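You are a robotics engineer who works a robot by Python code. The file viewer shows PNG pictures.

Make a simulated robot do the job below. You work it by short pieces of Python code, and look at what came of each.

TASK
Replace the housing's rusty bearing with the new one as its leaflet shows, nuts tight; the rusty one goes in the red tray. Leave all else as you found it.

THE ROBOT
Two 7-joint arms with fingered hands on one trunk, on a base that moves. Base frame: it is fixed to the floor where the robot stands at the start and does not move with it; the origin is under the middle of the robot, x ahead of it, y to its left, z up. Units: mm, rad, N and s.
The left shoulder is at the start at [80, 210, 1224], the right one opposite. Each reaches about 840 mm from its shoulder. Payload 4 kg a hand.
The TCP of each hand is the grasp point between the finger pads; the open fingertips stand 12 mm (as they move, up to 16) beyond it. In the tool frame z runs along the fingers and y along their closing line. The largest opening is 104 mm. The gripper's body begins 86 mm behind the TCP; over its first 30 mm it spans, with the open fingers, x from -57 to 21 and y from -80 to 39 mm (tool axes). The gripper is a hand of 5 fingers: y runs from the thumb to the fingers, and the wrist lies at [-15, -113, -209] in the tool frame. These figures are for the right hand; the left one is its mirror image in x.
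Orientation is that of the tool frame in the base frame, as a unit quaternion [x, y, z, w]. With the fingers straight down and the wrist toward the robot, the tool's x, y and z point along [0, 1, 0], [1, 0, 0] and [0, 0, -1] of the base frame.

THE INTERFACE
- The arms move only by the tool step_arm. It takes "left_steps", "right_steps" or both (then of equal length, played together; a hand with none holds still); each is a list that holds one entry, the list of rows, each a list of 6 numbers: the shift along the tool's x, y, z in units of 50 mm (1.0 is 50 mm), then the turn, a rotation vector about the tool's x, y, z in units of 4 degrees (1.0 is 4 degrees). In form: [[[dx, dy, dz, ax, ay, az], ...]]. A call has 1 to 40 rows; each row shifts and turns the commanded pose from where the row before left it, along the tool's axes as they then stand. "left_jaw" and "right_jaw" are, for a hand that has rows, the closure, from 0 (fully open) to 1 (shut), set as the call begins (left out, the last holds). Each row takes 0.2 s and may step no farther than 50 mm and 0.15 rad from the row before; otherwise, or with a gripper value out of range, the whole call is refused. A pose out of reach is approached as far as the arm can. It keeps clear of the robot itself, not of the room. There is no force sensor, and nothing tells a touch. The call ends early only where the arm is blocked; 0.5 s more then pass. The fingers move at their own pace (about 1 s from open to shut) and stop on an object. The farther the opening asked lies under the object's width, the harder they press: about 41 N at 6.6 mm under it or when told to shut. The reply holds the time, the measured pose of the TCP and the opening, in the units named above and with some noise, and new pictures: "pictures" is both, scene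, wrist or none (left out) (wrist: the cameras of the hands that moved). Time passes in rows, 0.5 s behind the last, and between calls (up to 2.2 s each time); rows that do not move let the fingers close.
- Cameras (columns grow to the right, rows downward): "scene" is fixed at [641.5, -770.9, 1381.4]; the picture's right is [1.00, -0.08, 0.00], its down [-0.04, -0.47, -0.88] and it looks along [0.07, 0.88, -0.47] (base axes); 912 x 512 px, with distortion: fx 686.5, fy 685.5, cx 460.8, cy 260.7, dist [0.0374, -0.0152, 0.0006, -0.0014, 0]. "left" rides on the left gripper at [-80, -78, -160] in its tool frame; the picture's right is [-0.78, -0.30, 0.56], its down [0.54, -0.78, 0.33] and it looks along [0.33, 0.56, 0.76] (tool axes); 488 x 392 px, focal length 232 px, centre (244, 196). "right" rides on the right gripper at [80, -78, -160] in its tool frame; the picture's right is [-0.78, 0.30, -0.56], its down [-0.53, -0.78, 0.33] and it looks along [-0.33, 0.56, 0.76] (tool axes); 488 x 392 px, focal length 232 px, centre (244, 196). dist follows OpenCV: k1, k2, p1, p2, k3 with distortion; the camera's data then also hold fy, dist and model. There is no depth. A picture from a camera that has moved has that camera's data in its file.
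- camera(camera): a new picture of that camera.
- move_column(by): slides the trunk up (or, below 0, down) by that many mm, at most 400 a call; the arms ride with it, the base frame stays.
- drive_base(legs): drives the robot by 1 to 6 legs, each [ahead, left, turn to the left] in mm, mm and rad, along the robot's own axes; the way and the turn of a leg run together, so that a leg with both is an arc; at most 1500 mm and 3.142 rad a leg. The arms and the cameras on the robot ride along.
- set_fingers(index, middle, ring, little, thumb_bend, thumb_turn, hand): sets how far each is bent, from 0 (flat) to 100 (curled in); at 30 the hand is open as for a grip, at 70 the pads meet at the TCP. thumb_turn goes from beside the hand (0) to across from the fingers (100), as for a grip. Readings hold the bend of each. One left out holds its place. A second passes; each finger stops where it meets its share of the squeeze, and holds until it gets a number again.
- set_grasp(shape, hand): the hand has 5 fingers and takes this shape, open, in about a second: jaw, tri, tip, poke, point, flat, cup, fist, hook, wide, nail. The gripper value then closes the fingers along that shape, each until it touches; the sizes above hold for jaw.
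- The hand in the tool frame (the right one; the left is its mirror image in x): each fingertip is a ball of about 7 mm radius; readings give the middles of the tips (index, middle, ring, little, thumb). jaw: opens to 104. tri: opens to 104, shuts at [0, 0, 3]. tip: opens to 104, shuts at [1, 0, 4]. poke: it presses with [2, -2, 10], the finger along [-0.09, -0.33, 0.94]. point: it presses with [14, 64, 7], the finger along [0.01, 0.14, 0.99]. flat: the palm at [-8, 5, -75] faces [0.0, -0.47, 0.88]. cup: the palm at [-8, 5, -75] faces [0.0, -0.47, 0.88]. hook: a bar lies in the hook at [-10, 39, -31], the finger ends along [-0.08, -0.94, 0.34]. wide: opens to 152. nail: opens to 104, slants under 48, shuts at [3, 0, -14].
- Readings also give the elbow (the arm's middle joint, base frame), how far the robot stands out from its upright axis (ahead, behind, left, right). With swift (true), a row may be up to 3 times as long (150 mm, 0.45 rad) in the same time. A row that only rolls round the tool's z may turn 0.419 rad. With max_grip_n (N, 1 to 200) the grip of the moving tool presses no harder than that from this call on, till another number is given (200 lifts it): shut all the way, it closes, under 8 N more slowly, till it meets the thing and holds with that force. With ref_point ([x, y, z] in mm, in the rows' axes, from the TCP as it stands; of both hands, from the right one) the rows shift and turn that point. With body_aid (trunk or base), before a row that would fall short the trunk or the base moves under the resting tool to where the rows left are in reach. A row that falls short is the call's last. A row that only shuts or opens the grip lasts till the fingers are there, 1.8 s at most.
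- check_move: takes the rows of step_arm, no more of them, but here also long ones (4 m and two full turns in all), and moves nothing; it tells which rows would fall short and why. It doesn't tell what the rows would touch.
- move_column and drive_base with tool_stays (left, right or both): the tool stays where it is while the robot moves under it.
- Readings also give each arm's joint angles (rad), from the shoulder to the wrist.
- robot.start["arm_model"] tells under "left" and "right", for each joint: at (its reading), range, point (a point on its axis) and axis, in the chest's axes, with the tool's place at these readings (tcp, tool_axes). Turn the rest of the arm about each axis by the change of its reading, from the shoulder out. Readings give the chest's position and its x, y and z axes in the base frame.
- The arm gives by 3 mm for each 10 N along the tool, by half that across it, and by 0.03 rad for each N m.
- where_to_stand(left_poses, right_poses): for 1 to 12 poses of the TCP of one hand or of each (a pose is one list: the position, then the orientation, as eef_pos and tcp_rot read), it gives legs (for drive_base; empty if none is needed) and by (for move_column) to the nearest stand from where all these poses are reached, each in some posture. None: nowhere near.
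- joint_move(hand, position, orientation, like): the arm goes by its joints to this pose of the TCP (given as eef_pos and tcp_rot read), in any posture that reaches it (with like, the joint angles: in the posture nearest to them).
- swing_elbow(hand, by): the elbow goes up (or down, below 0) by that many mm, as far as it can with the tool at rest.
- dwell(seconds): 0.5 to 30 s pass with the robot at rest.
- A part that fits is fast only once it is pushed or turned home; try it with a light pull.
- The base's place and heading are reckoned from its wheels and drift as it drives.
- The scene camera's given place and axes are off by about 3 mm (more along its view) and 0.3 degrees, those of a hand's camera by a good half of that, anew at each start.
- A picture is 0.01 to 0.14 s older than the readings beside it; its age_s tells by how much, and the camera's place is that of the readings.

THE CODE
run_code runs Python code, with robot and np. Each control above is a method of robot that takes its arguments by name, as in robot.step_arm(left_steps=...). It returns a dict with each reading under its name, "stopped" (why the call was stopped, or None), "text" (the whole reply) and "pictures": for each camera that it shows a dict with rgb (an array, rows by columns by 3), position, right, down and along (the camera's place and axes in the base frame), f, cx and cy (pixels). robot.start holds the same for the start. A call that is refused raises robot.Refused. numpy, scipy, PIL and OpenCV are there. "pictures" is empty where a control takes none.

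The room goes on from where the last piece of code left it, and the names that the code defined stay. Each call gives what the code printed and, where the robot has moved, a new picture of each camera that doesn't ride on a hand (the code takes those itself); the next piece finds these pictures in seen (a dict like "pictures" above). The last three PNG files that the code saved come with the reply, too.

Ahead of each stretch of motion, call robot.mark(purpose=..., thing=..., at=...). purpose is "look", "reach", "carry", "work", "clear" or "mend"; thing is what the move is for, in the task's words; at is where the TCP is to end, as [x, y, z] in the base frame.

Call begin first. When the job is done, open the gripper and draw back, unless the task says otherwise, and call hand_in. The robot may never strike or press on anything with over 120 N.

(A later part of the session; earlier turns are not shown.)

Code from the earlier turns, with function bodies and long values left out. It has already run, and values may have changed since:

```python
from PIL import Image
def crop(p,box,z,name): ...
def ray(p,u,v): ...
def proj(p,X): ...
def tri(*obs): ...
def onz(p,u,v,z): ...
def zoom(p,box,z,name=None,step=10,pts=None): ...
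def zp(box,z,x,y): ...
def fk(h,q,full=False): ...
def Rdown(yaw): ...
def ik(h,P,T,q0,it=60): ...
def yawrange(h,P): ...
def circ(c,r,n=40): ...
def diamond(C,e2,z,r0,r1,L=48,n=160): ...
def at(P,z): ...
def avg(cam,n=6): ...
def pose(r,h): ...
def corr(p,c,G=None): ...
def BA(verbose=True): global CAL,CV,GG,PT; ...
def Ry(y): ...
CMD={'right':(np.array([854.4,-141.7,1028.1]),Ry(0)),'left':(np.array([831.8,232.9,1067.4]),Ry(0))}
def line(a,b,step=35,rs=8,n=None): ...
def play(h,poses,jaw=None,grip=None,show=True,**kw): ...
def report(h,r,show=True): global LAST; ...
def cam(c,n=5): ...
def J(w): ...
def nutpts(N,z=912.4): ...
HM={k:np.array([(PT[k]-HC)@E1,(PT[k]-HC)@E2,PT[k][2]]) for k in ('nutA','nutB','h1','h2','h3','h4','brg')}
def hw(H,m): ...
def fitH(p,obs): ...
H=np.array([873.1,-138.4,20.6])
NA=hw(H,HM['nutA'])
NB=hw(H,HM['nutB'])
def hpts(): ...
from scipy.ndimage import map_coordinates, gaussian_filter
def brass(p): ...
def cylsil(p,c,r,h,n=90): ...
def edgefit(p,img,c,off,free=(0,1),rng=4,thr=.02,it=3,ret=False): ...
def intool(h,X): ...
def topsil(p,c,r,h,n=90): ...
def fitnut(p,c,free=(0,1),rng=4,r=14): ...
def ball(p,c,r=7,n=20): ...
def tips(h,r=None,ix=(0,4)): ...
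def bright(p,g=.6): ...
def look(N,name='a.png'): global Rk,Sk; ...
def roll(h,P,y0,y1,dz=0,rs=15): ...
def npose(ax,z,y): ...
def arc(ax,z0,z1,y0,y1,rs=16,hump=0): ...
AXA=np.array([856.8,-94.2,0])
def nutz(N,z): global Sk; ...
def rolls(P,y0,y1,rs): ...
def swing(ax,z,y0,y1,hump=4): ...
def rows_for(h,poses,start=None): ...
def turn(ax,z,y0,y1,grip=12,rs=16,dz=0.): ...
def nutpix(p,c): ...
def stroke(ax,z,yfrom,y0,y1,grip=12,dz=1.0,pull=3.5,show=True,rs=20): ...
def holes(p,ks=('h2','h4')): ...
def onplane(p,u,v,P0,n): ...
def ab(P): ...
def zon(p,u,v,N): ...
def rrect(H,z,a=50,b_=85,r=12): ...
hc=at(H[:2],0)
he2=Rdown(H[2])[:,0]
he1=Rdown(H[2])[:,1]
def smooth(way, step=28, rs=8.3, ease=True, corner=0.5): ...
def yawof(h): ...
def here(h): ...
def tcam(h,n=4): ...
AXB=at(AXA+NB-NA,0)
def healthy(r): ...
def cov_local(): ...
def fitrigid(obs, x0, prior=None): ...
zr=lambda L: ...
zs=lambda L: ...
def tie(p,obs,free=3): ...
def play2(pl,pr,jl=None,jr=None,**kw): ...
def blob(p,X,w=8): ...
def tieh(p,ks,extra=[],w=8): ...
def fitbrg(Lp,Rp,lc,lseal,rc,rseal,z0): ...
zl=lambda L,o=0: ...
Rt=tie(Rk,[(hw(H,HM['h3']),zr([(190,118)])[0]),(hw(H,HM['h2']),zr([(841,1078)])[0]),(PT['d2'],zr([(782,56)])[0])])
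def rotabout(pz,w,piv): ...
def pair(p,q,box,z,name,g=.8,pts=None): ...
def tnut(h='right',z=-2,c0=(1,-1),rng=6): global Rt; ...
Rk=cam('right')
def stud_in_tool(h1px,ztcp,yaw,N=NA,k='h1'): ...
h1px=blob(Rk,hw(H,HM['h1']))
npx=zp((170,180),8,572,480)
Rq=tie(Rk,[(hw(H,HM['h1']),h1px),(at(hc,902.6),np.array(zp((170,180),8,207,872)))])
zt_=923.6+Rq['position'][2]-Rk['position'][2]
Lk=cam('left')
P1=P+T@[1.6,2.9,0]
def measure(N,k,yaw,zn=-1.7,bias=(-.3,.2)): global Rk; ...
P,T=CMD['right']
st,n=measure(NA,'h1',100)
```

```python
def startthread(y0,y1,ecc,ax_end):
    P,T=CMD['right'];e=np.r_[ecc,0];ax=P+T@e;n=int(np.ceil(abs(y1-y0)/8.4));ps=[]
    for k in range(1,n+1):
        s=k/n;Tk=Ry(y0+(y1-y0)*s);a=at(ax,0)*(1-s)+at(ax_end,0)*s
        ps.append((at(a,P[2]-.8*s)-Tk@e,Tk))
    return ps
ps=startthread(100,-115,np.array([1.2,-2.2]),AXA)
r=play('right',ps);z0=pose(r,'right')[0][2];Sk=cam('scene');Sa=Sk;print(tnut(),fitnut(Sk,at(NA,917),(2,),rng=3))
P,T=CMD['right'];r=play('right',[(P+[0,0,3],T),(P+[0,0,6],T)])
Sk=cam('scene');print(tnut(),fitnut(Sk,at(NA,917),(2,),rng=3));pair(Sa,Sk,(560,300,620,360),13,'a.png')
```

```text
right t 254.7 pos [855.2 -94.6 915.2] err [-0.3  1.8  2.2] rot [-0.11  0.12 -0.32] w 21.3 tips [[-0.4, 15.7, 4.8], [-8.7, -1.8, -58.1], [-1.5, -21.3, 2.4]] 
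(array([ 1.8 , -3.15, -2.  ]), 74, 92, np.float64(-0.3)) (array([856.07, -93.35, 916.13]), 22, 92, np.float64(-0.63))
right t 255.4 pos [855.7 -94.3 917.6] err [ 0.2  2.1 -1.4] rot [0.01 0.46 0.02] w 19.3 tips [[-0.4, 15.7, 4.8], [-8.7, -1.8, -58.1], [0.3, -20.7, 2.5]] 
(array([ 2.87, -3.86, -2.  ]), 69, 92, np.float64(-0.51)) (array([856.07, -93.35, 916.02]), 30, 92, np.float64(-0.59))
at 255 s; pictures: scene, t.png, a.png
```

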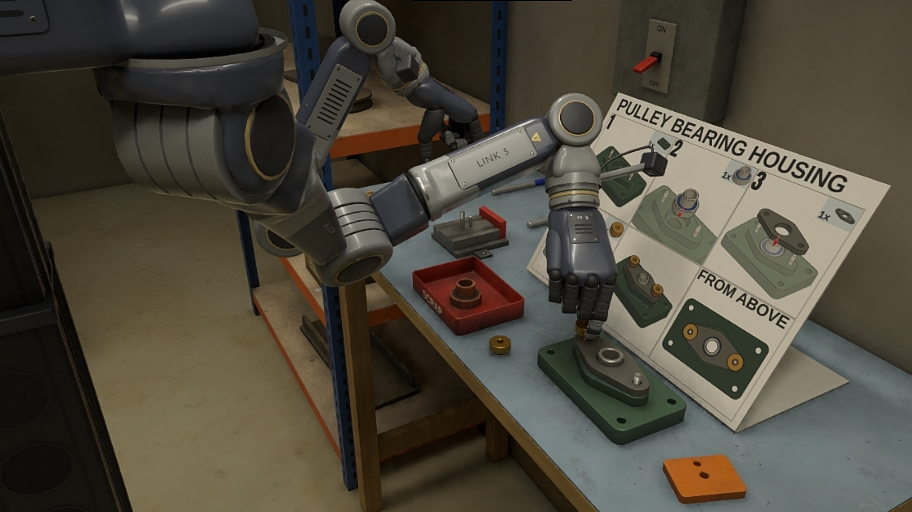

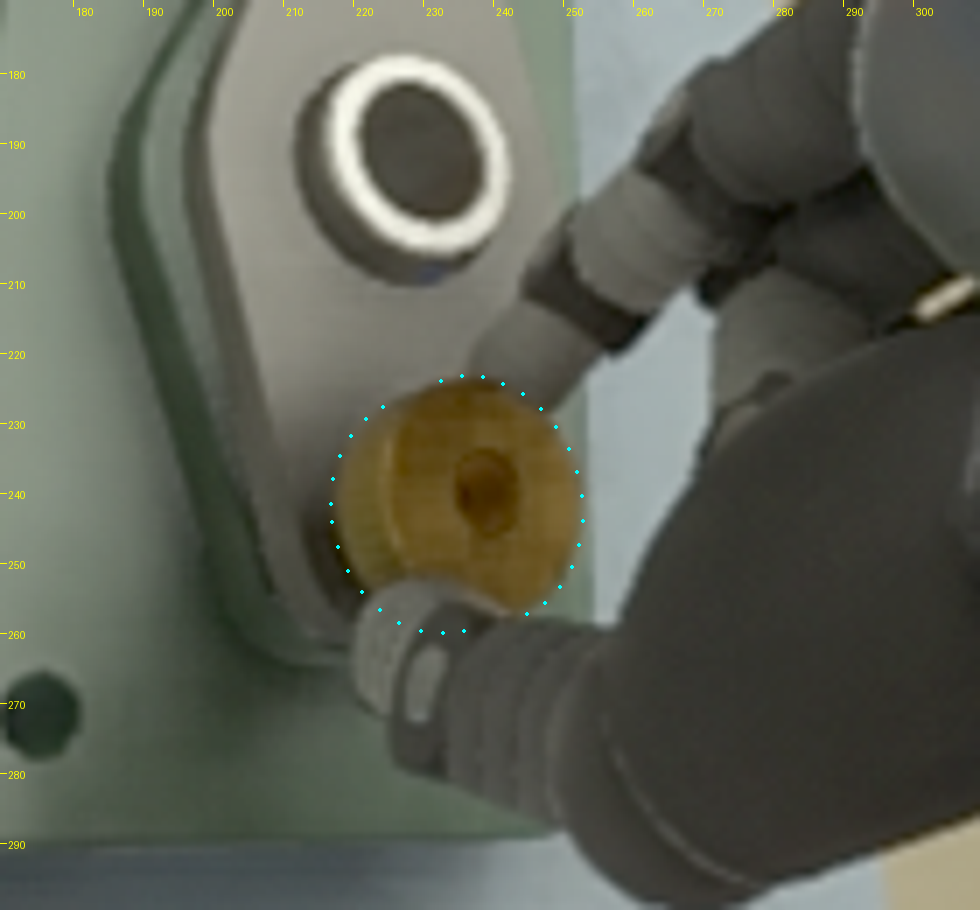

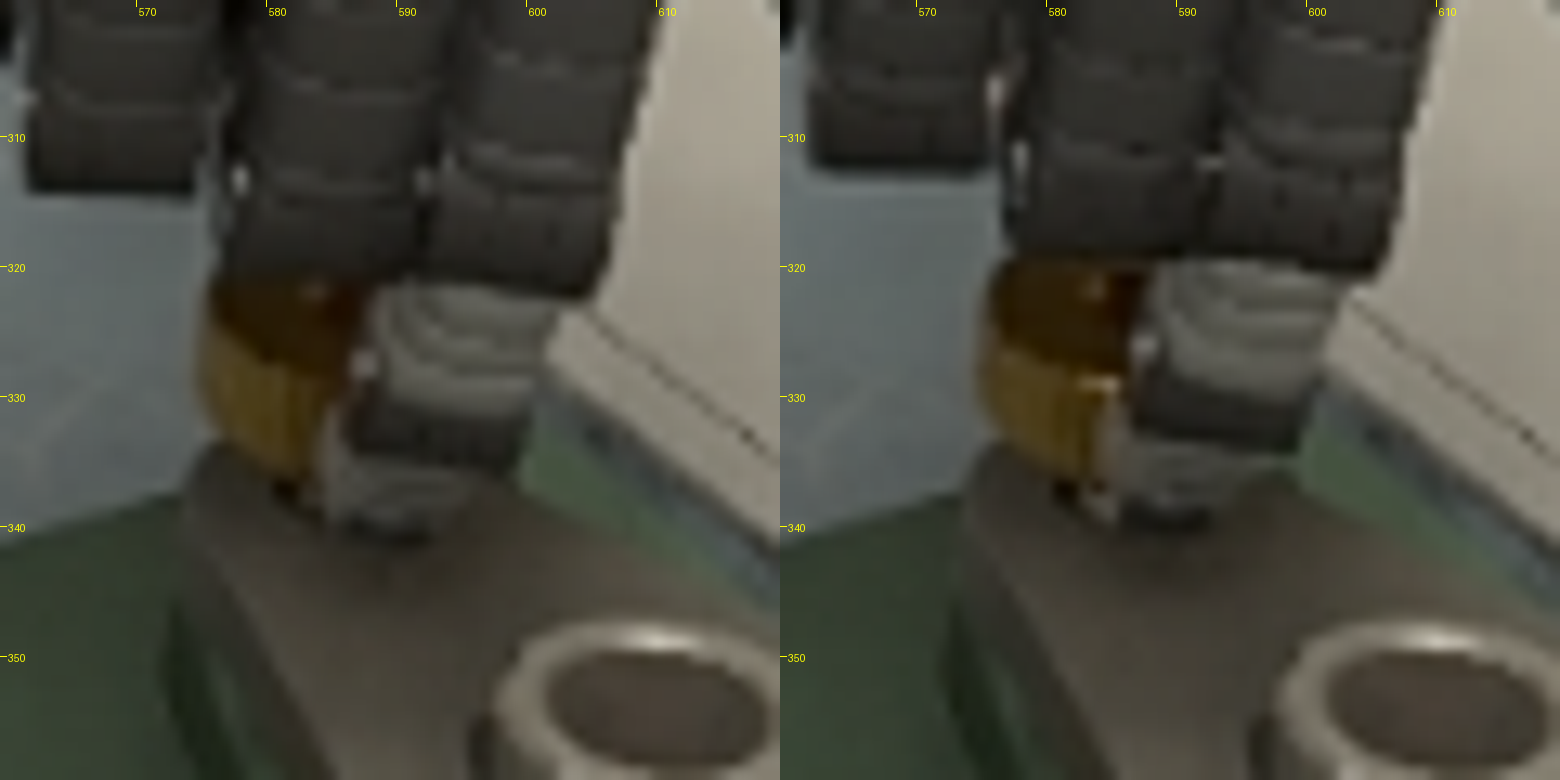

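```python
def skew(r):
    t=r['right_fingertips'];return round(float(np.degrees(np.arctan2(t[0][0]-t[4][0],t[0][1]-t[4][1]))),1)
def dstroke(ax,z,yfrom,y0,y1,grip=12,rs=20):
    play('right',[CMD['right']]+swing(ax,z,yfrom,y0),jaw=J(48),show=False)
    P=at(ax,z-.4)
    return play('right',[CMD['right'],(P,Ry(y0-8))]+rolls(P,y0-8,y1,rs),jaw=1,grip=grip)
inA=215
for i in range(6):
    z=917.6-inA/360*1.28
    r=dstroke(AXA,z-3.4,-115,105,-115);inA+=220
    t=tnut();f=nutz(NA,z-1.3);print(inA,round(z-.8,1),t,f,skew(r),holes(Sk))
    if not healthy(r) or abs(skew(r))>9 or np.abs(t[0][:2]).max()>4.5:break
look(at(NA,z-.8))
```

```text
right t 264.7 pos [855.7 -92.1 914.4] err [-1.1  2.1  1.4] rot [-0.12 -0.34 -0.21] w 23.5 tips [[0.3, 16.9, 2.7], [-8.0, -2.0, -59.1], [-0.2, -19.3, 2.8]] 
435 916.0 (array([ 1.55, -1.56, -2.  ]), 67, 92, np.float64(-0.2)) (array([856.07, -93.35, 913.92]), 32, 92, np.float64(-1.47)) 0.8 {'h2': array([0.1, 0.2]), 'h4': array([ 0. , -0.1])}
right t 274.2 pos [856.9 -94.5 915.4] err [ 0.1 -0.3  3.1] rot [-0.12 -0.23  0.02] w 24.4 tips [[0.4, 16.2, 3.1], [-8.1, -1.2, -58.9], [-2.1, -19.9, 3.3]] 
655 915.3 (array([ 1.02, -2.21, -2.  ]), 71, 92, np.float64(-0.27)) (array([856.07, -93.35, 913.76]), 27, 92, np.float64(-0.87)) 4.0 {'h2': array([0.1, 0.3]), 'h4': array([0.1, 0. ])}
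right t 283.6 pos [857.3 -92.7 914.4] err [0.5 1.5 2.9] rot [-0.24 -0.34  0.02] w 21.8 tips [[-0.4, 17.5, 3.7], [-9.4, -2.4, -58.5], [-0.9, -18.6, 3.6]] 
875 914.5 (array([ 1.11, -1.85, -2.  ]), 68, 92, np.float64(-0.2)) (array([856.07, -93.35, 913.28]), 32, 92, np.float64(-0.74)) 0.8 {'h2': array([0.1, 0.2]), 'h4': array([0.1, 0. ])}
right t 292.9 pos [857.  -92.4 913.3] err [0.2 1.8 2.6] rot [-0.   -0.11  0.02] w 24.1 tips [[-0.4, 17.8, 2.1], [-7.2, -3.2, -59.2], [-0.5, -18.2, 3.0]] 
1095 913.7 (array([ 0.9 , -0.49, -2.  ]), 60, 92, np.float64(-0.14)) (array([856.07, -93.35, 912.46]), 33, 92, np.float64(-0.9)) 0.2 {'h2': array([0.1, 0.3]), 'h4': array([0.2, 0. ])}
right t 302.8 pos [857.6 -92.9 911.5] err [0.8 1.3 1.6] rot [-0.35 -0.11  0.25] w 23.3 tips [[-0.2, 18.0, 2.9], [-8.1, -1.9, -58.7], [0.3, -19.3, 3.2]] 
1315 912.9 (array([ 1.84, -1.33, -2.  ]), 64, 92, np.float64(-0.11)) (array([856.07, -93.35, 911.3 ]), 32, 92, np.float64(-1.36)) -0.8 {'h2': array([-0. ,  0.2]), 'h4': array([0.4, 0.3])}
right t 312.4 pos [856.5 -93.2 910.6] err [-0.3  1.   1.5] rot [ 0.34 -0.01  0.37] w 22.8 tips [[-0.7, 17.9, 4.0], [-9.2, -2.3, -58.5], [0.2, -19.4, 2.9]] 
1535 912.1 (array([ 1.31, -1.3 , -2.  ]), 62, 92, np.float64(-0.12)) (array([856.07, -93.35, 910.93]), 36, 92, np.float64(-1.36)) -1.4 {'h2': array([-0. ,  0.2]), 'h4': array([0.4, 0.3])}
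nut (array([857.21, -94.8 , 912.12]), 61, 92, np.float64(0.11)) [ 0.8  1.6 -1.5] scene z (array([856.07, -93.35, 910.6 ]), 38, 92, np.float64(-1.48)) [62.0, 100.0, 100.0, 100.0, 62.0, 100.0]
at 312 s; pictures: scene, t.png, a.png
```

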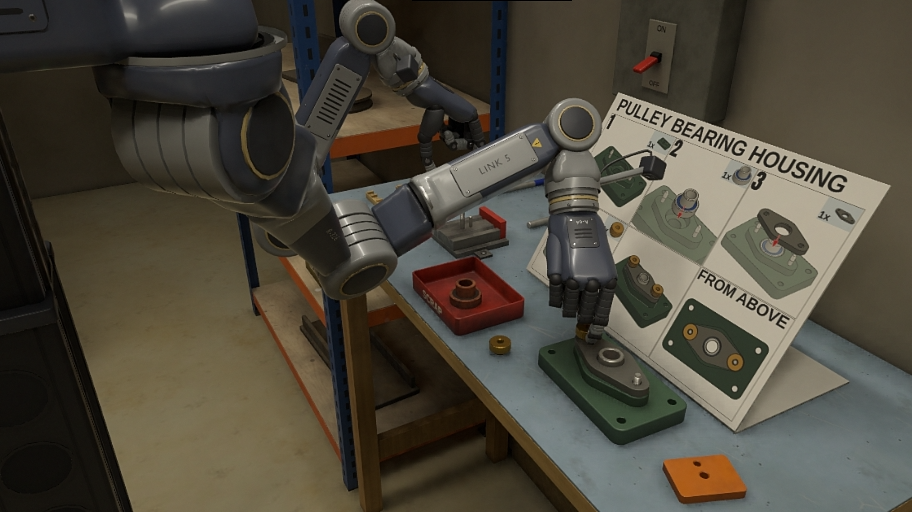

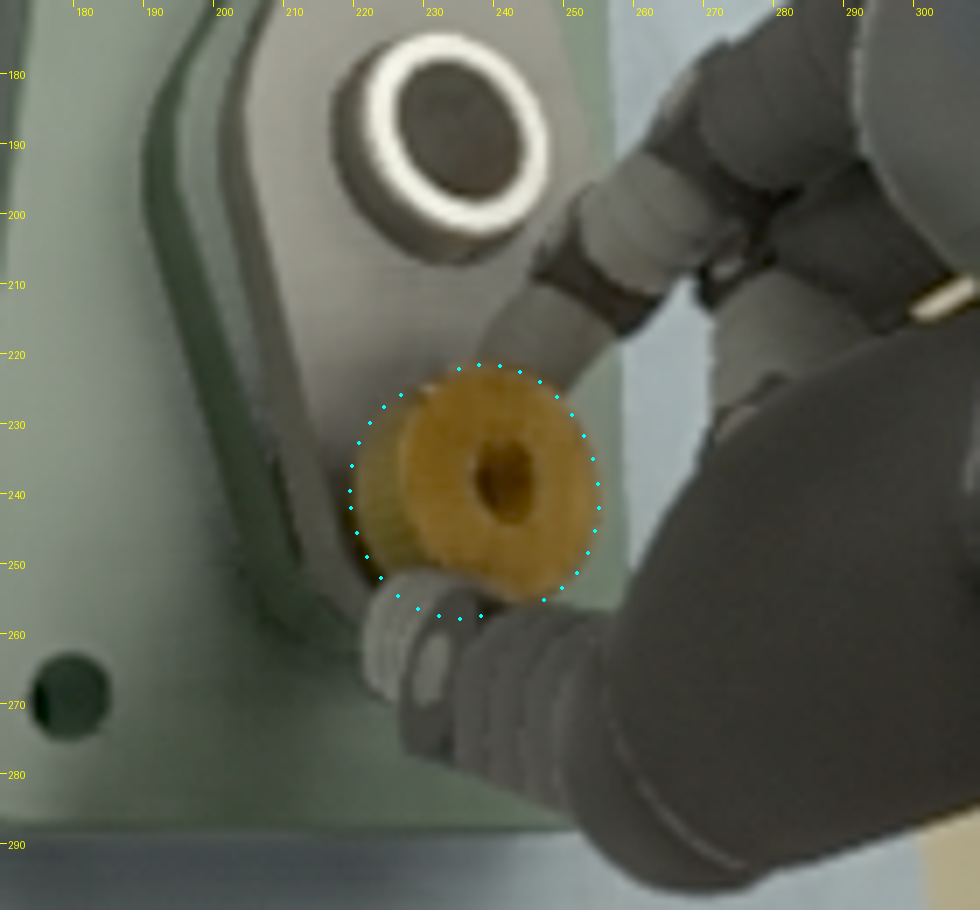

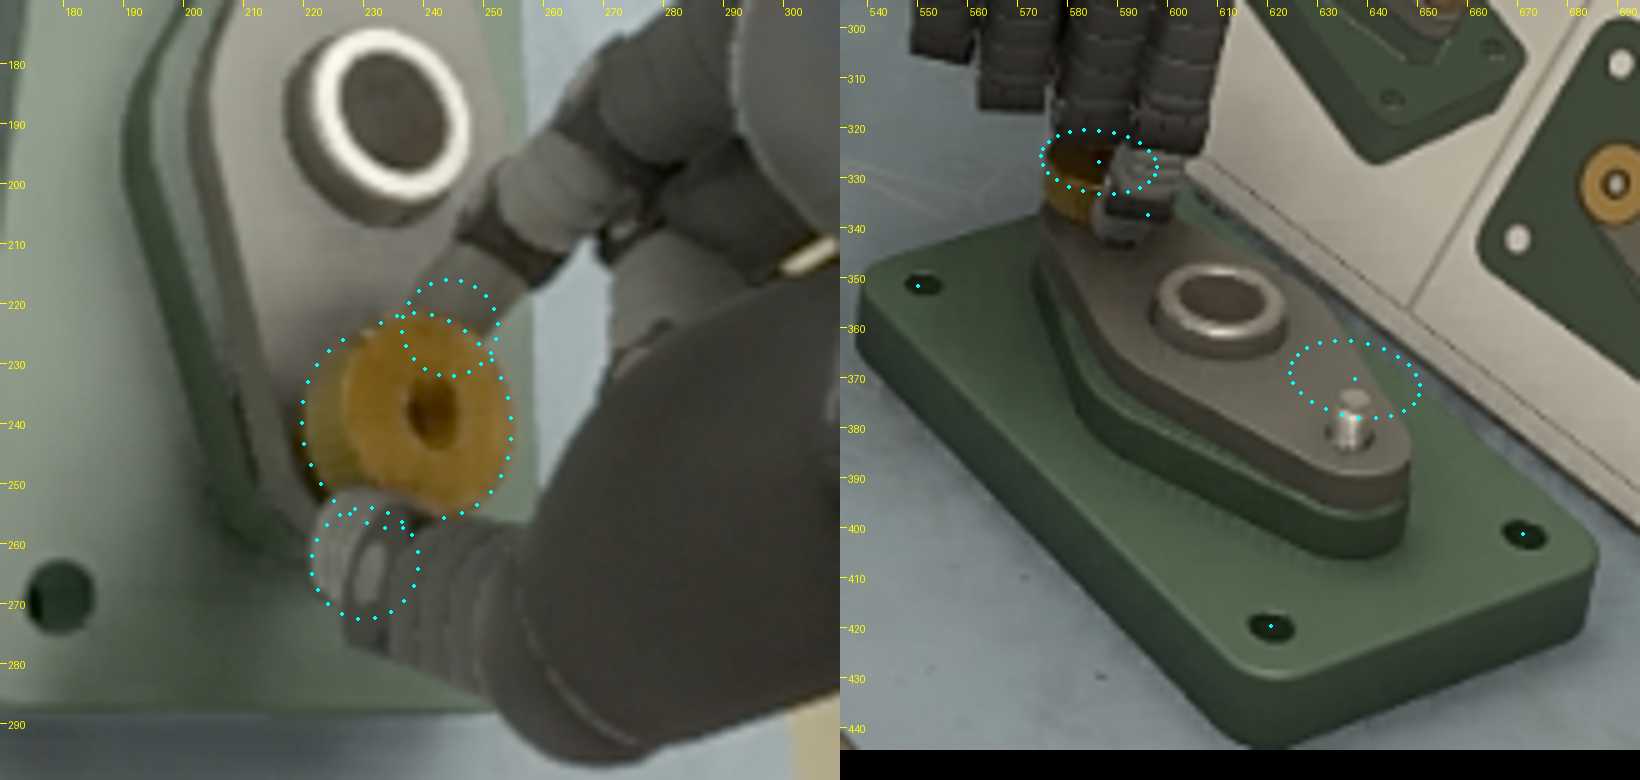

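```python
def updH(p,ks=('h1','h2','h4')):
    global H,NA,NB,hc,AXA,AXB,he1,he2
    hs=holes(p,ks);ref=dict(h1=np.array([.1,.05]),h2=np.array([.05,.2]),h4=np.array([.1,-.1]))
    obs={k:proj(p,hw(H,HM[k]))[0]+hs[k]-ref[k] for k in ks};Hn,e=fitH(p,obs)
    a,b_=hw(Hn,HM['nutA']),hw(Hn,HM['nutB']);AXA=AXA+at(a-NA,0);AXB=AXB+at(b_-NB,0);print('dH',(Hn-H).round(2),e);H=Hn;NA,NB=a,b_;hc=at(H[:2],0)
updH(cam('scene'));print(AXA,AXB)
play('right',[CMD['right']]+swing(AXA,908.3,-115,100),jaw=J(48),show=False);print(tnut())
P=at(AXA,908)
r=play('right',[CMD['right'],(P,Ry(92))]+rolls(P,92,20,18),jaw=1,grip=18);y=20;print(y,skew(r),tnut())
while abs(skew(r))<7 and healthy(r) and y>-110:
    r=play('right',rolls(P,y,y-27,13.5));y-=27;print(y,skew(r))
look(at(NA,911.5));print(holes(Sk,('h1','h2','h4')))
```

```text
dH [ 0.62 -0.11 -0.53] 0.03
[857.83747184 -94.15435495   0.        ] [ 891.07185224 -184.57114653    0.        ]
(array([ 2.72,  0.42, -2.  ]), 73, 92, np.float64(-0.86))
right t 319.7 pos [859.2 -92.  911.2] err [1.4 2.2 3.2] rot [ 0.36 -0.03  1.07] w 24.3 tips [[0.2, 16.0, 4.2], [-6.8, -3.0, -56.9], [0.0, -20.4, 1.3]] 
20 0.3 (array([ 2.13, -2.53, -2.  ]), 62, 92, np.float64(-0.35))
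right t 320.4 pos [858.3 -93.6 911.3] err [0.5 0.6 3.3] rot [0.23 0.11 0.55] w 23.6 tips [[0.2, 16.0, 4.2], [-8.6, -3.0, -57.6], [0.0, -20.4, 1.3]] 
-7 0.3
right t 321.3 pos [857.4 -94.9 911.1] err [-0.4 -0.7  3.1] rot [-0.15  0.18  0.1 ] w 23.6 tips [[0.2, 16.0, 4.2], [-8.6, -3.0, -57.6], [2.1, -19.6, 2.4]] 
-34 -3.1
right t 322.1 pos [857.3 -95.  910.8] err [-0.5 -0.8  2.8] rot [-0.1  -0.05  0.28] w 24.2 tips [[0.8, 14.4, 3.0], [-8.2, -3.0, -59.3], [0.1, -21.2, 2.5]] 
-61 1.1
right t 323.1 pos [856.7 -94.6 911.2] err [-1.1 -0.4  3.2] rot [0.06 0.25 0.4 ] w 24.0 tips [[1.2, 16.4, 4.0], [-7.9, -1.9, -59.4], [0.6, -20.1, 1.9]] 
-88 0.9
right t 324.0 pos [857.  -94.3 910.7] err [-0.8 -0.1  2.7] rot [-0.11  0.46  0.25] w 24.2 tips [[1.2, 16.4, 4.0], [-7.9, -1.9, -59.4], [0.1, -19.1, 1.8]] 
-115 1.8
nut (array([856.79, -94.77, 911.5 ]), 75, 92, np.float64(0.07)) [-0.2  0.5 -0.8] scene z (array([857.1 , -93.3 , 910.93]), 24, 92, np.float64(-0.59)) [63.0, 100.0, 100.0, 100.0, 58.0, 100.0]
{'h1': array([0.1, 0.1]), 'h2': array([0.1, 0.2]), 'h4': array([ 0. , -0.1])}
at 324 s; pictures: scene, t.png, a.png
```

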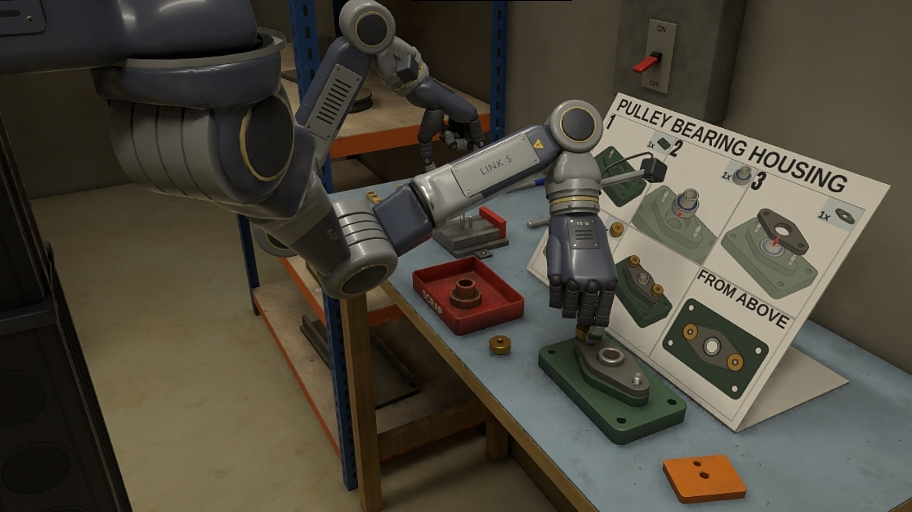

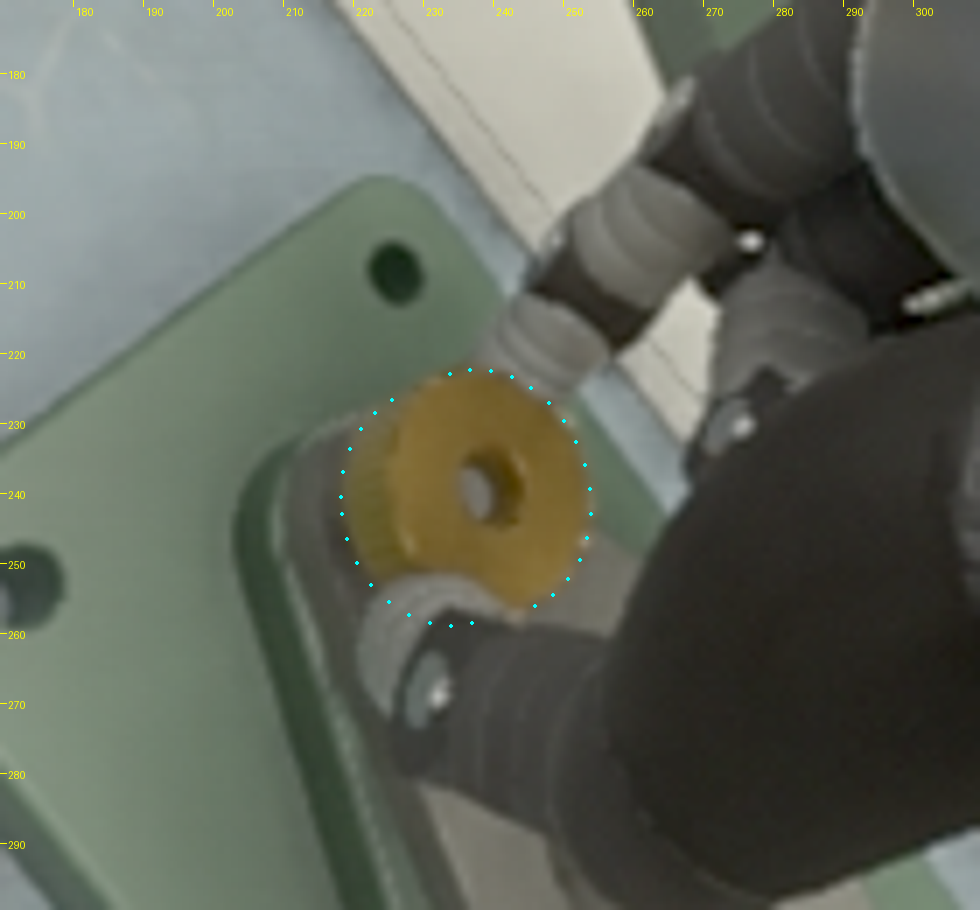

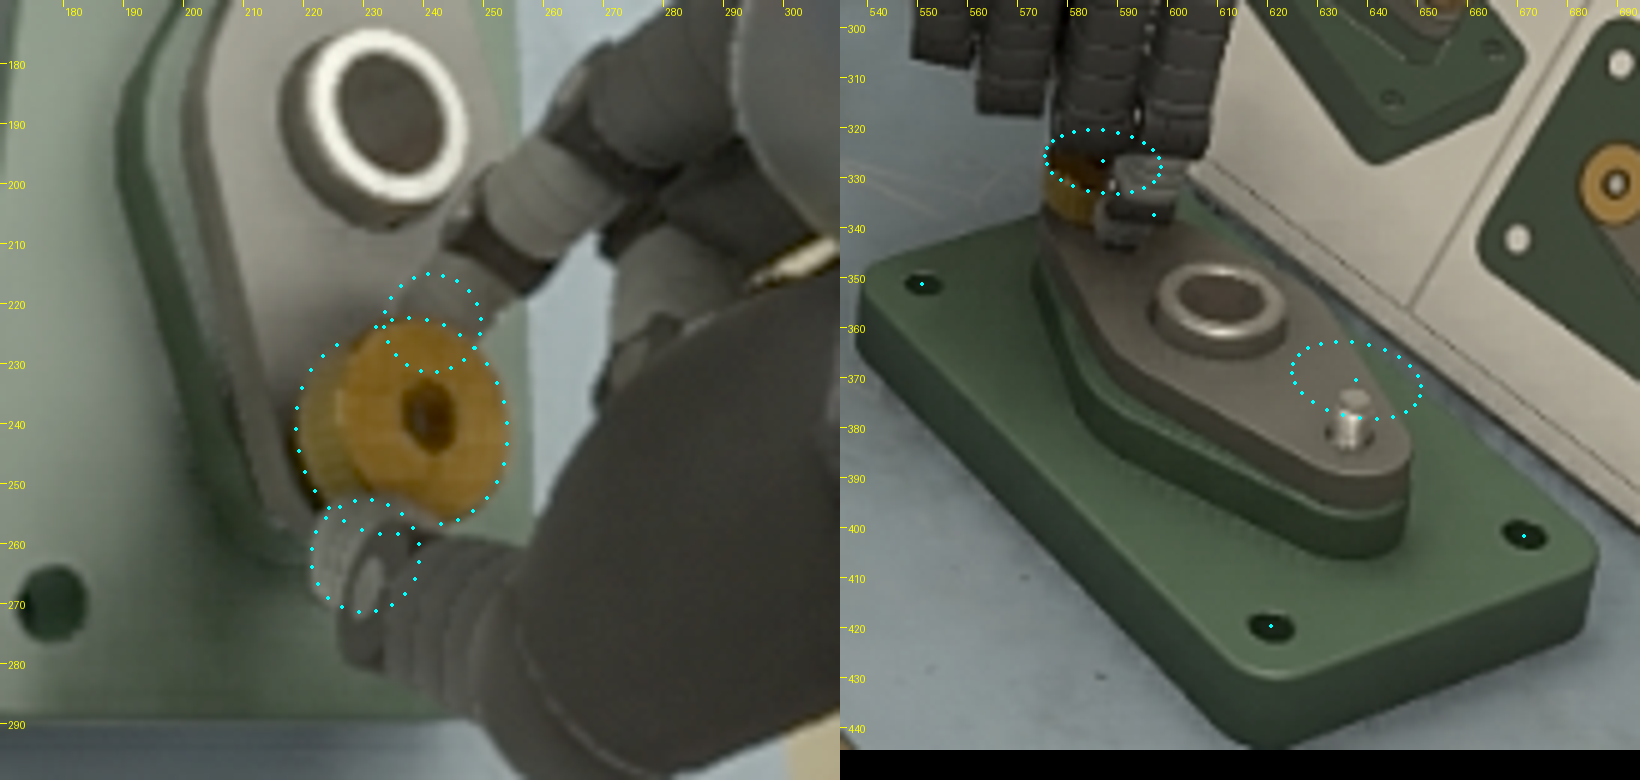

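```python
inA=1750
play('right',[CMD['right']]+swing(AXA,907.8,-115,70),jaw=J(48),show=False);print(tnut())
P=at(AXA,908.3)
r=play('right',[CMD['right'],(P,Ry(62))]+rolls(P,62,40,11),jaw=1,grip=18);y=40;print(y,skew(r),tnut(),nutz(NA,911.5))
while abs(skew(r))<7 and healthy(r) and y>-100:
    r=play('right',rolls(P,y,y-24,12));y-=24;print(y,skew(r),nutz(NA,911.5))
look(at(NA,911.5));print(holes(Sk,('h1','h2','h4')))
```

```text
(array([ 2.72,  1.28, -2.  ]), 64, 92, np.float64(-0.36))
right t 330.1 pos [859.5 -94.9 909.2] err [ 1.7 -0.7  0.9] rot [0.28 0.17 0.04] w 22.3 tips [[0.8, 18.7, 3.7], [-7.3, -2.4, -57.3], [-0.3, -17.8, 2.8]] 
40 1.7 (array([ 3.67,  0.56, -2.  ]), 66, 92, np.float64(-0.27)) (array([857.1 , -93.3 , 912.22]), 42, 92, np.float64(-0.3))
right t 331.0 pos [858.5 -94.  909.4] err [0.7 0.2 1.1] rot [0.15 0.31 0.04] w 22.2 tips [[0.1, 18.4, 4.0], [-8.0, -1.7, -58.9], [1.0, -19.0, 2.3]] 
16 -1.4 (array([857.1 , -93.3 , 911.84]), 49, 92, np.float64(-0.04))
right t 331.9 pos [858.  -94.5 909.5] err [ 0.2 -0.3  1.2] rot [0.14 0.18 0.5 ] w 21.8 tips [[1.3, 17.4, 4.5], [-8.0, -1.7, -58.9], [1.0, -19.0, 2.3]] 
-8 0.5 (array([857.1 , -93.3 , 911.53]), 60, 92, np.float64(-0.05))
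right t 332.8 pos [857.3 -95.3 910.2] err [-0.5 -1.1  1.9] rot [-0.25 -0.06  0.46] w 21.0 tips [[1.3, 17.4, 4.5], [-8.0, -1.7, -58.9], [-1.0, -18.7, 3.0]] 
-32 3.6 (array([857.1, -93.3, 911.4]), 66, 92, np.float64(-0.03))
right t 333.7 pos [857.5 -93.9 909.7] err [-0.3  0.3  1.4] rot [-0.01  0.26  0.46] w 21.0 tips [[1.3, 17.4, 4.5], [-8.0, -1.7, -58.9], [-1.0, -18.7, 3.0]] 
-56 3.6 (array([857.1 , -93.3 , 909.99]), 46, 92, np.float64(-0.86))
right t 334.6 pos [855.8 -93.2 909.4] err [-2.   1.   1.1] rot [0.04 0.25 0.69] w 21.0 tips [[1.3, 17.4, 4.5], [-8.0, -1.7, -58.9], [0.1, -19.4, 2.5]] 
-80 1.9 (array([857.1 , -93.3 , 910.01]), 47, 92, np.float64(-0.74))
right t 335.3 pos [855.7 -91.8 910.2] err [-2.1  2.4  1.9] rot [0.1  0.24 0.61] w 21.1 tips [[0.4, 18.1, 4.1], [-8.0, -1.7, -58.9], [0.0, -18.3, 2.8]] 
-104 0.6 (array([857.1 , -93.3 , 910.66]), 36, 92, np.float64(-0.41))
nut (array([858.19, -93.69, 911.5 ]), 63, 92, np.float64(0.16)) [ 2.1  2.3 -1.3] scene z (array([857.1 , -93.3 , 910.53]), 34, 92, np.float64(-0.46)) [62.0, 100.0, 100.0, 100.0, 62.0, 100.0]
{'h1': array([0.1, 0.1]), 'h2': array([0.1, 0.2]), 'h4': array([ 0. , -0.1])}
at 335 s; pictures: scene, t.png, a.png
```

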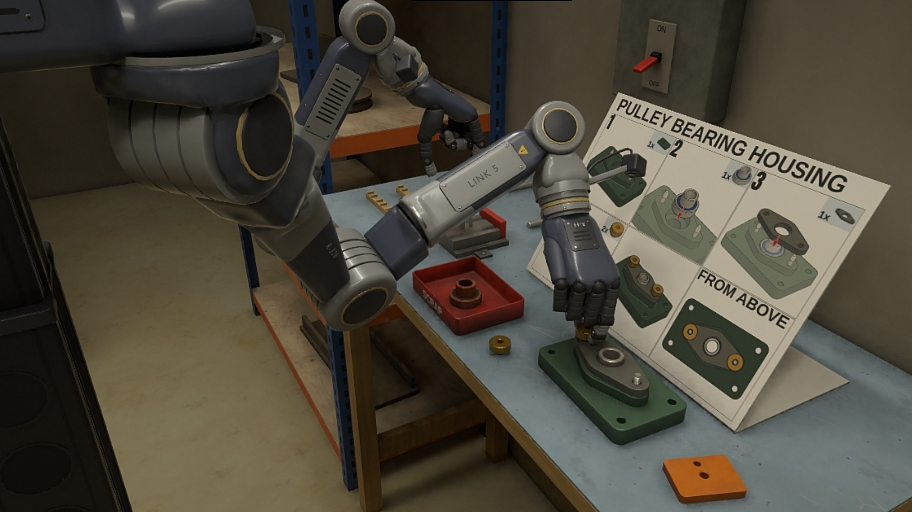

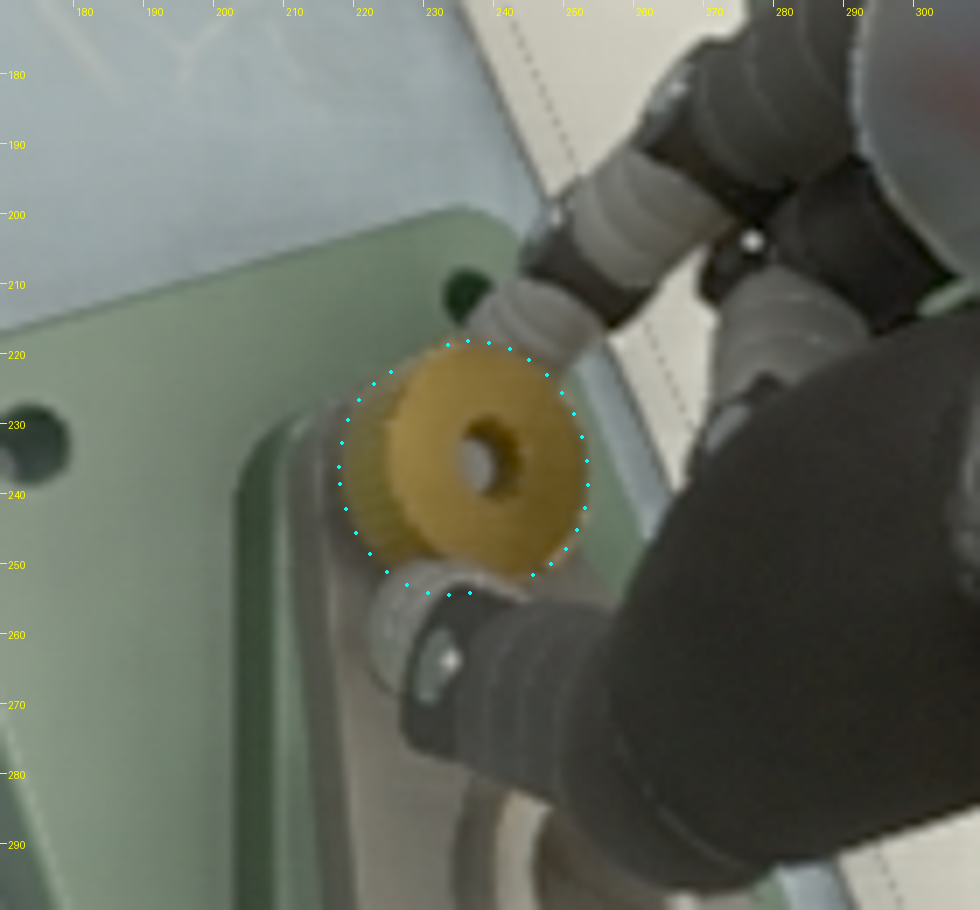

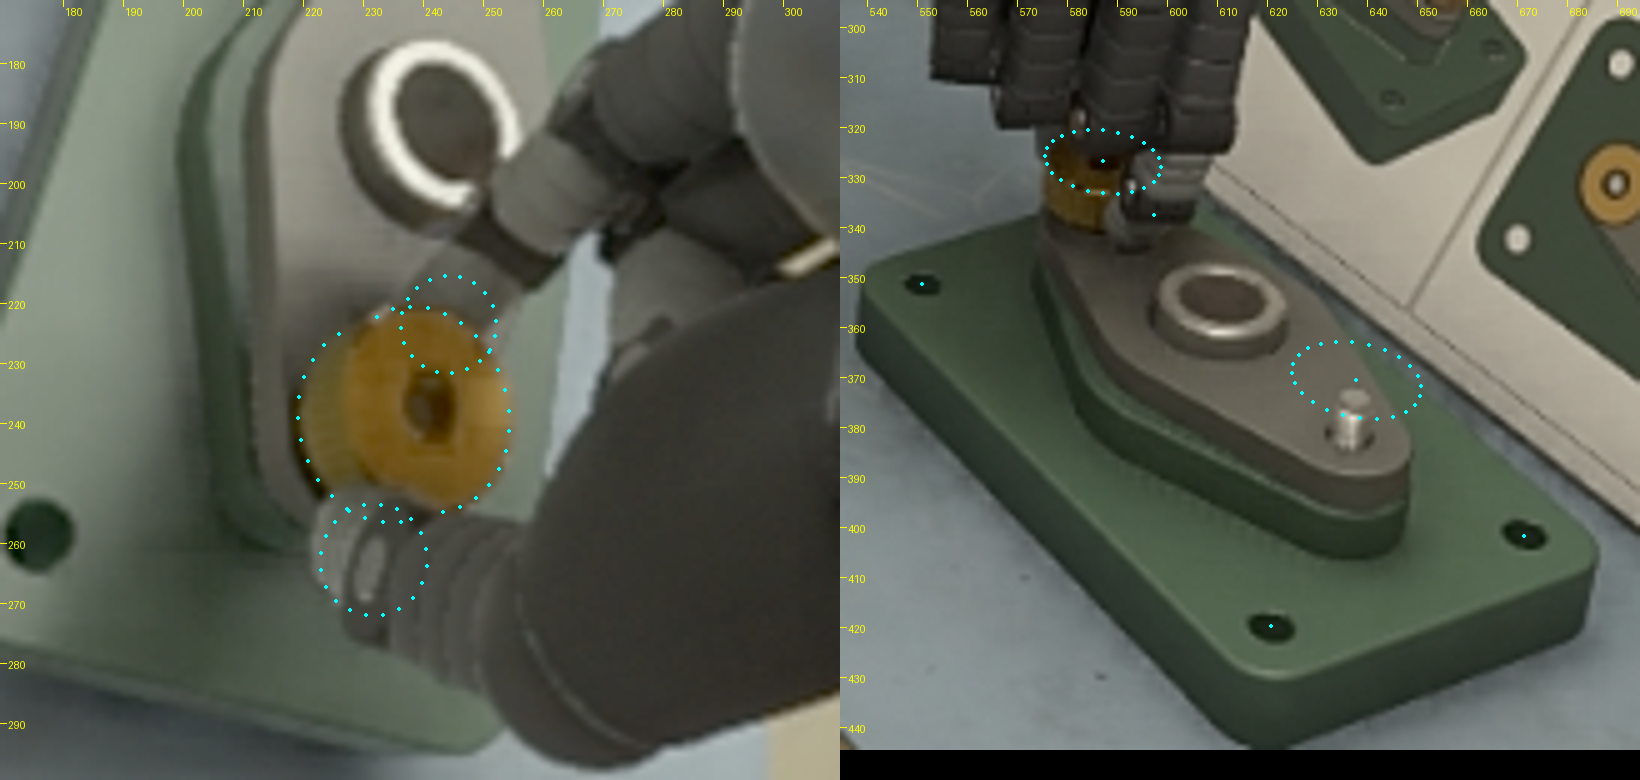

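```python
Ra=cam('right',12);Sa=cam('scene',12)
r=play('right',[(P,Ry(-108))]);print(skew(r))
Rb=cam('right',12);Sb=cam('scene',12)
def hp(p,box,z,gain=6):
    a=p['rgb'].astype(float).sum(2)/3;a=a-gaussian_filter(a,2.0);q=dict(p);q['rgb']=np.repeat(np.clip(128+gain*a,0,255).astype(np.uint8)[...,None],3,2);return zoom(q,box,z)
def side(ims,name):
    im=Image.new('RGB',(sum(i.width for i in ims),max(i.height for i in ims)));x=0
    for i in ims: im.paste(i,(x,0));x+=i.width
    im.save(name)
side([hp(q,(212,215,262,262),16,14) for q in (Ra,Rb)],'a.png');side([hp(q,(570,318,602,346),24,14) for q in (Sa,Sb)],'b.png')
```

```text
right t 335.9 pos [855.7 -91.7 910.3] err [-2.1  2.5  2. ] rot [0.11 0.12 0.36] w 21.1 tips [[0.4, 18.1, 4.1], [-8.0, -1.7, -58.9], [0.0, -18.3, 2.8]] 
0.6
at 336 s; pictures: scene, a.png, b.png
```

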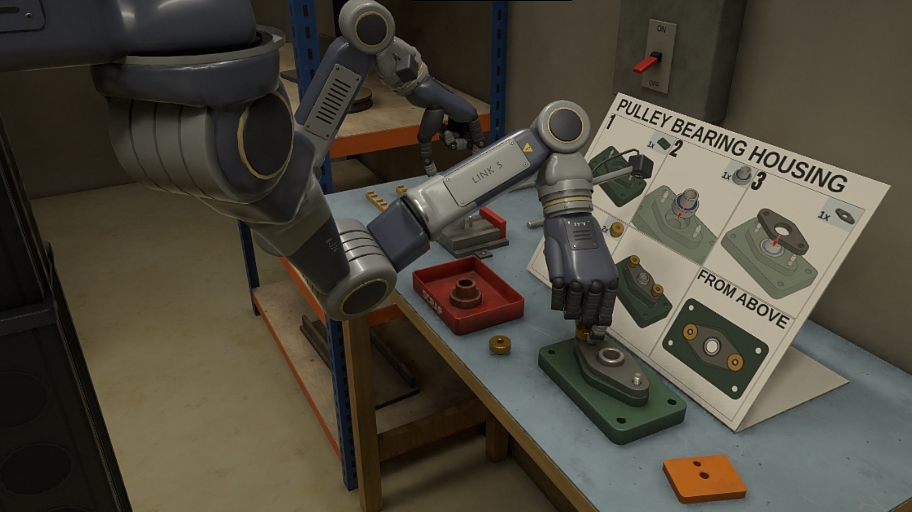

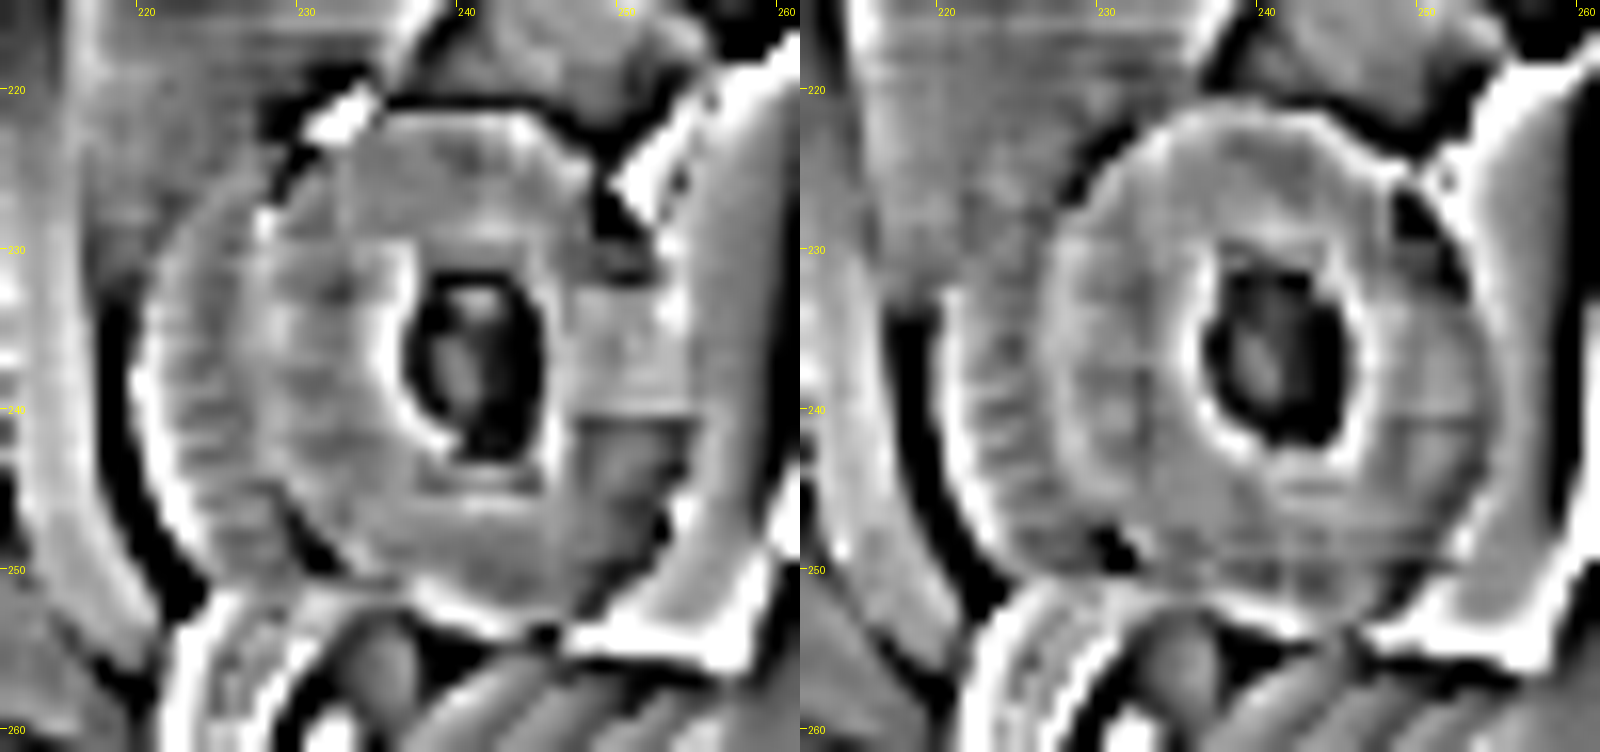

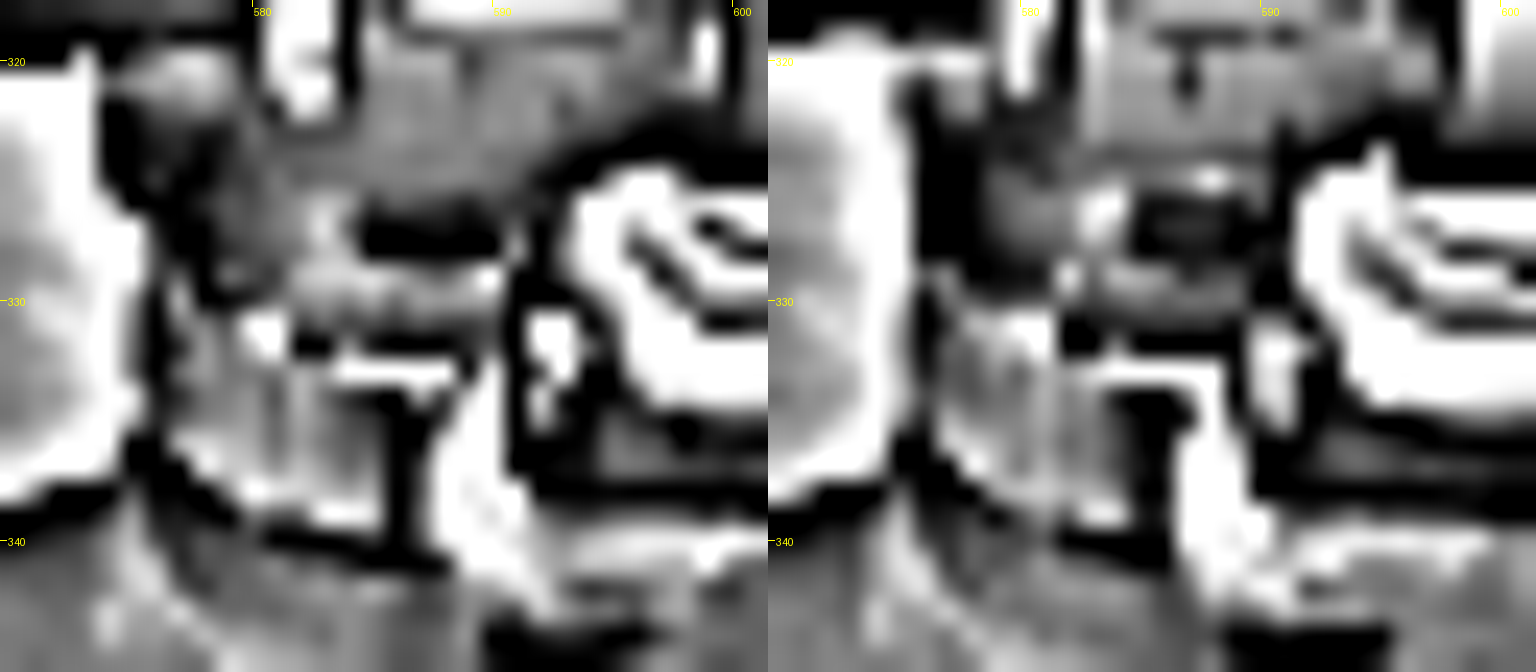

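```python
inA=1928
play('right',[CMD['right']]+swing(AXA+[-.6,0,0],907.8,-108,60),jaw=J(48),show=False);print(tnut())
P=at(AXA+[-.6,0,0],908.0)
r=play('right',[CMD['right'],(P,Ry(52))]+rolls(P,52,30,11),jaw=1,grip=18);y=30;print(y,skew(r),tnut(),nutz(NA,911.5))
while abs(skew(r))<7 and healthy(r) and y>-100:
    r=play('right',rolls(P,y,y-24,12));y-=24;print(y,skew(r),nutz(NA,911.5))
look(at(NA,911.5));print(holes(Sk,('h1','h2','h4')))
```

```text
(array([ 3.38,  0.39, -2.  ]), 68, 92, np.float64(-0.51))
right t 342.0 pos [858.8 -94.  910.2] err [1.6 0.2 2.2] rot [-0.07  0.15  0.72] w 22.3 tips [[-0.3, 17.9, 3.0], [-8.7, -1.8, -58.1], [-3.5, -17.4, 2.4]] 
30 5.2 (array([ 3.28,  0.12, -2.  ]), 68, 92, np.float64(-0.51)) (array([857.1 , -93.3 , 911.43]), 43, 92, np.float64(-0.05))
right t 342.9 pos [859.2 -94.8 908.7] err [ 2.  -0.6  0.7] rot [ 0.04 -0.16  0.56] w 21.9 tips [[-0.3, 17.9, 3.0], [-8.7, -1.8, -58.1], [-4.2, -17.4, 1.6]] 
6 6.3 (array([857.1 , -93.3 , 911.45]), 40, 92, np.float64(-0.1))
right t 343.7 pos [ 858.2 -100.2  909.1] err [ 1.  -6.   1.1] rot [-0.25  0.07  0.4 ] w 21.8 tips [[0.6, 15.2, 3.1], [-8.7, -1.8, -58.1], [-3.4, -17.3, 2.0]] 
-18 7.0 (array([857.1 , -93.3 , 911.64]), 48, 92, np.float64(-0.32))
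nut (array([857.3 , -93.81, 911.5 ]), 73, 92, np.float64(-0.26)) [ 6.4 -0.3 -2.4] scene z (array([857.1 , -93.3 , 911.44]), 52, 92, np.float64(-0.21)) [63.0, 100.0, 100.0, 100.0, 62.0, 100.0]
{'h1': array([0.1, 0.1]), 'h2': array([0.1, 0.2]), 'h4': array([ 0.1, -0. ])}
at 344 s; pictures: scene, t.png, a.png
```

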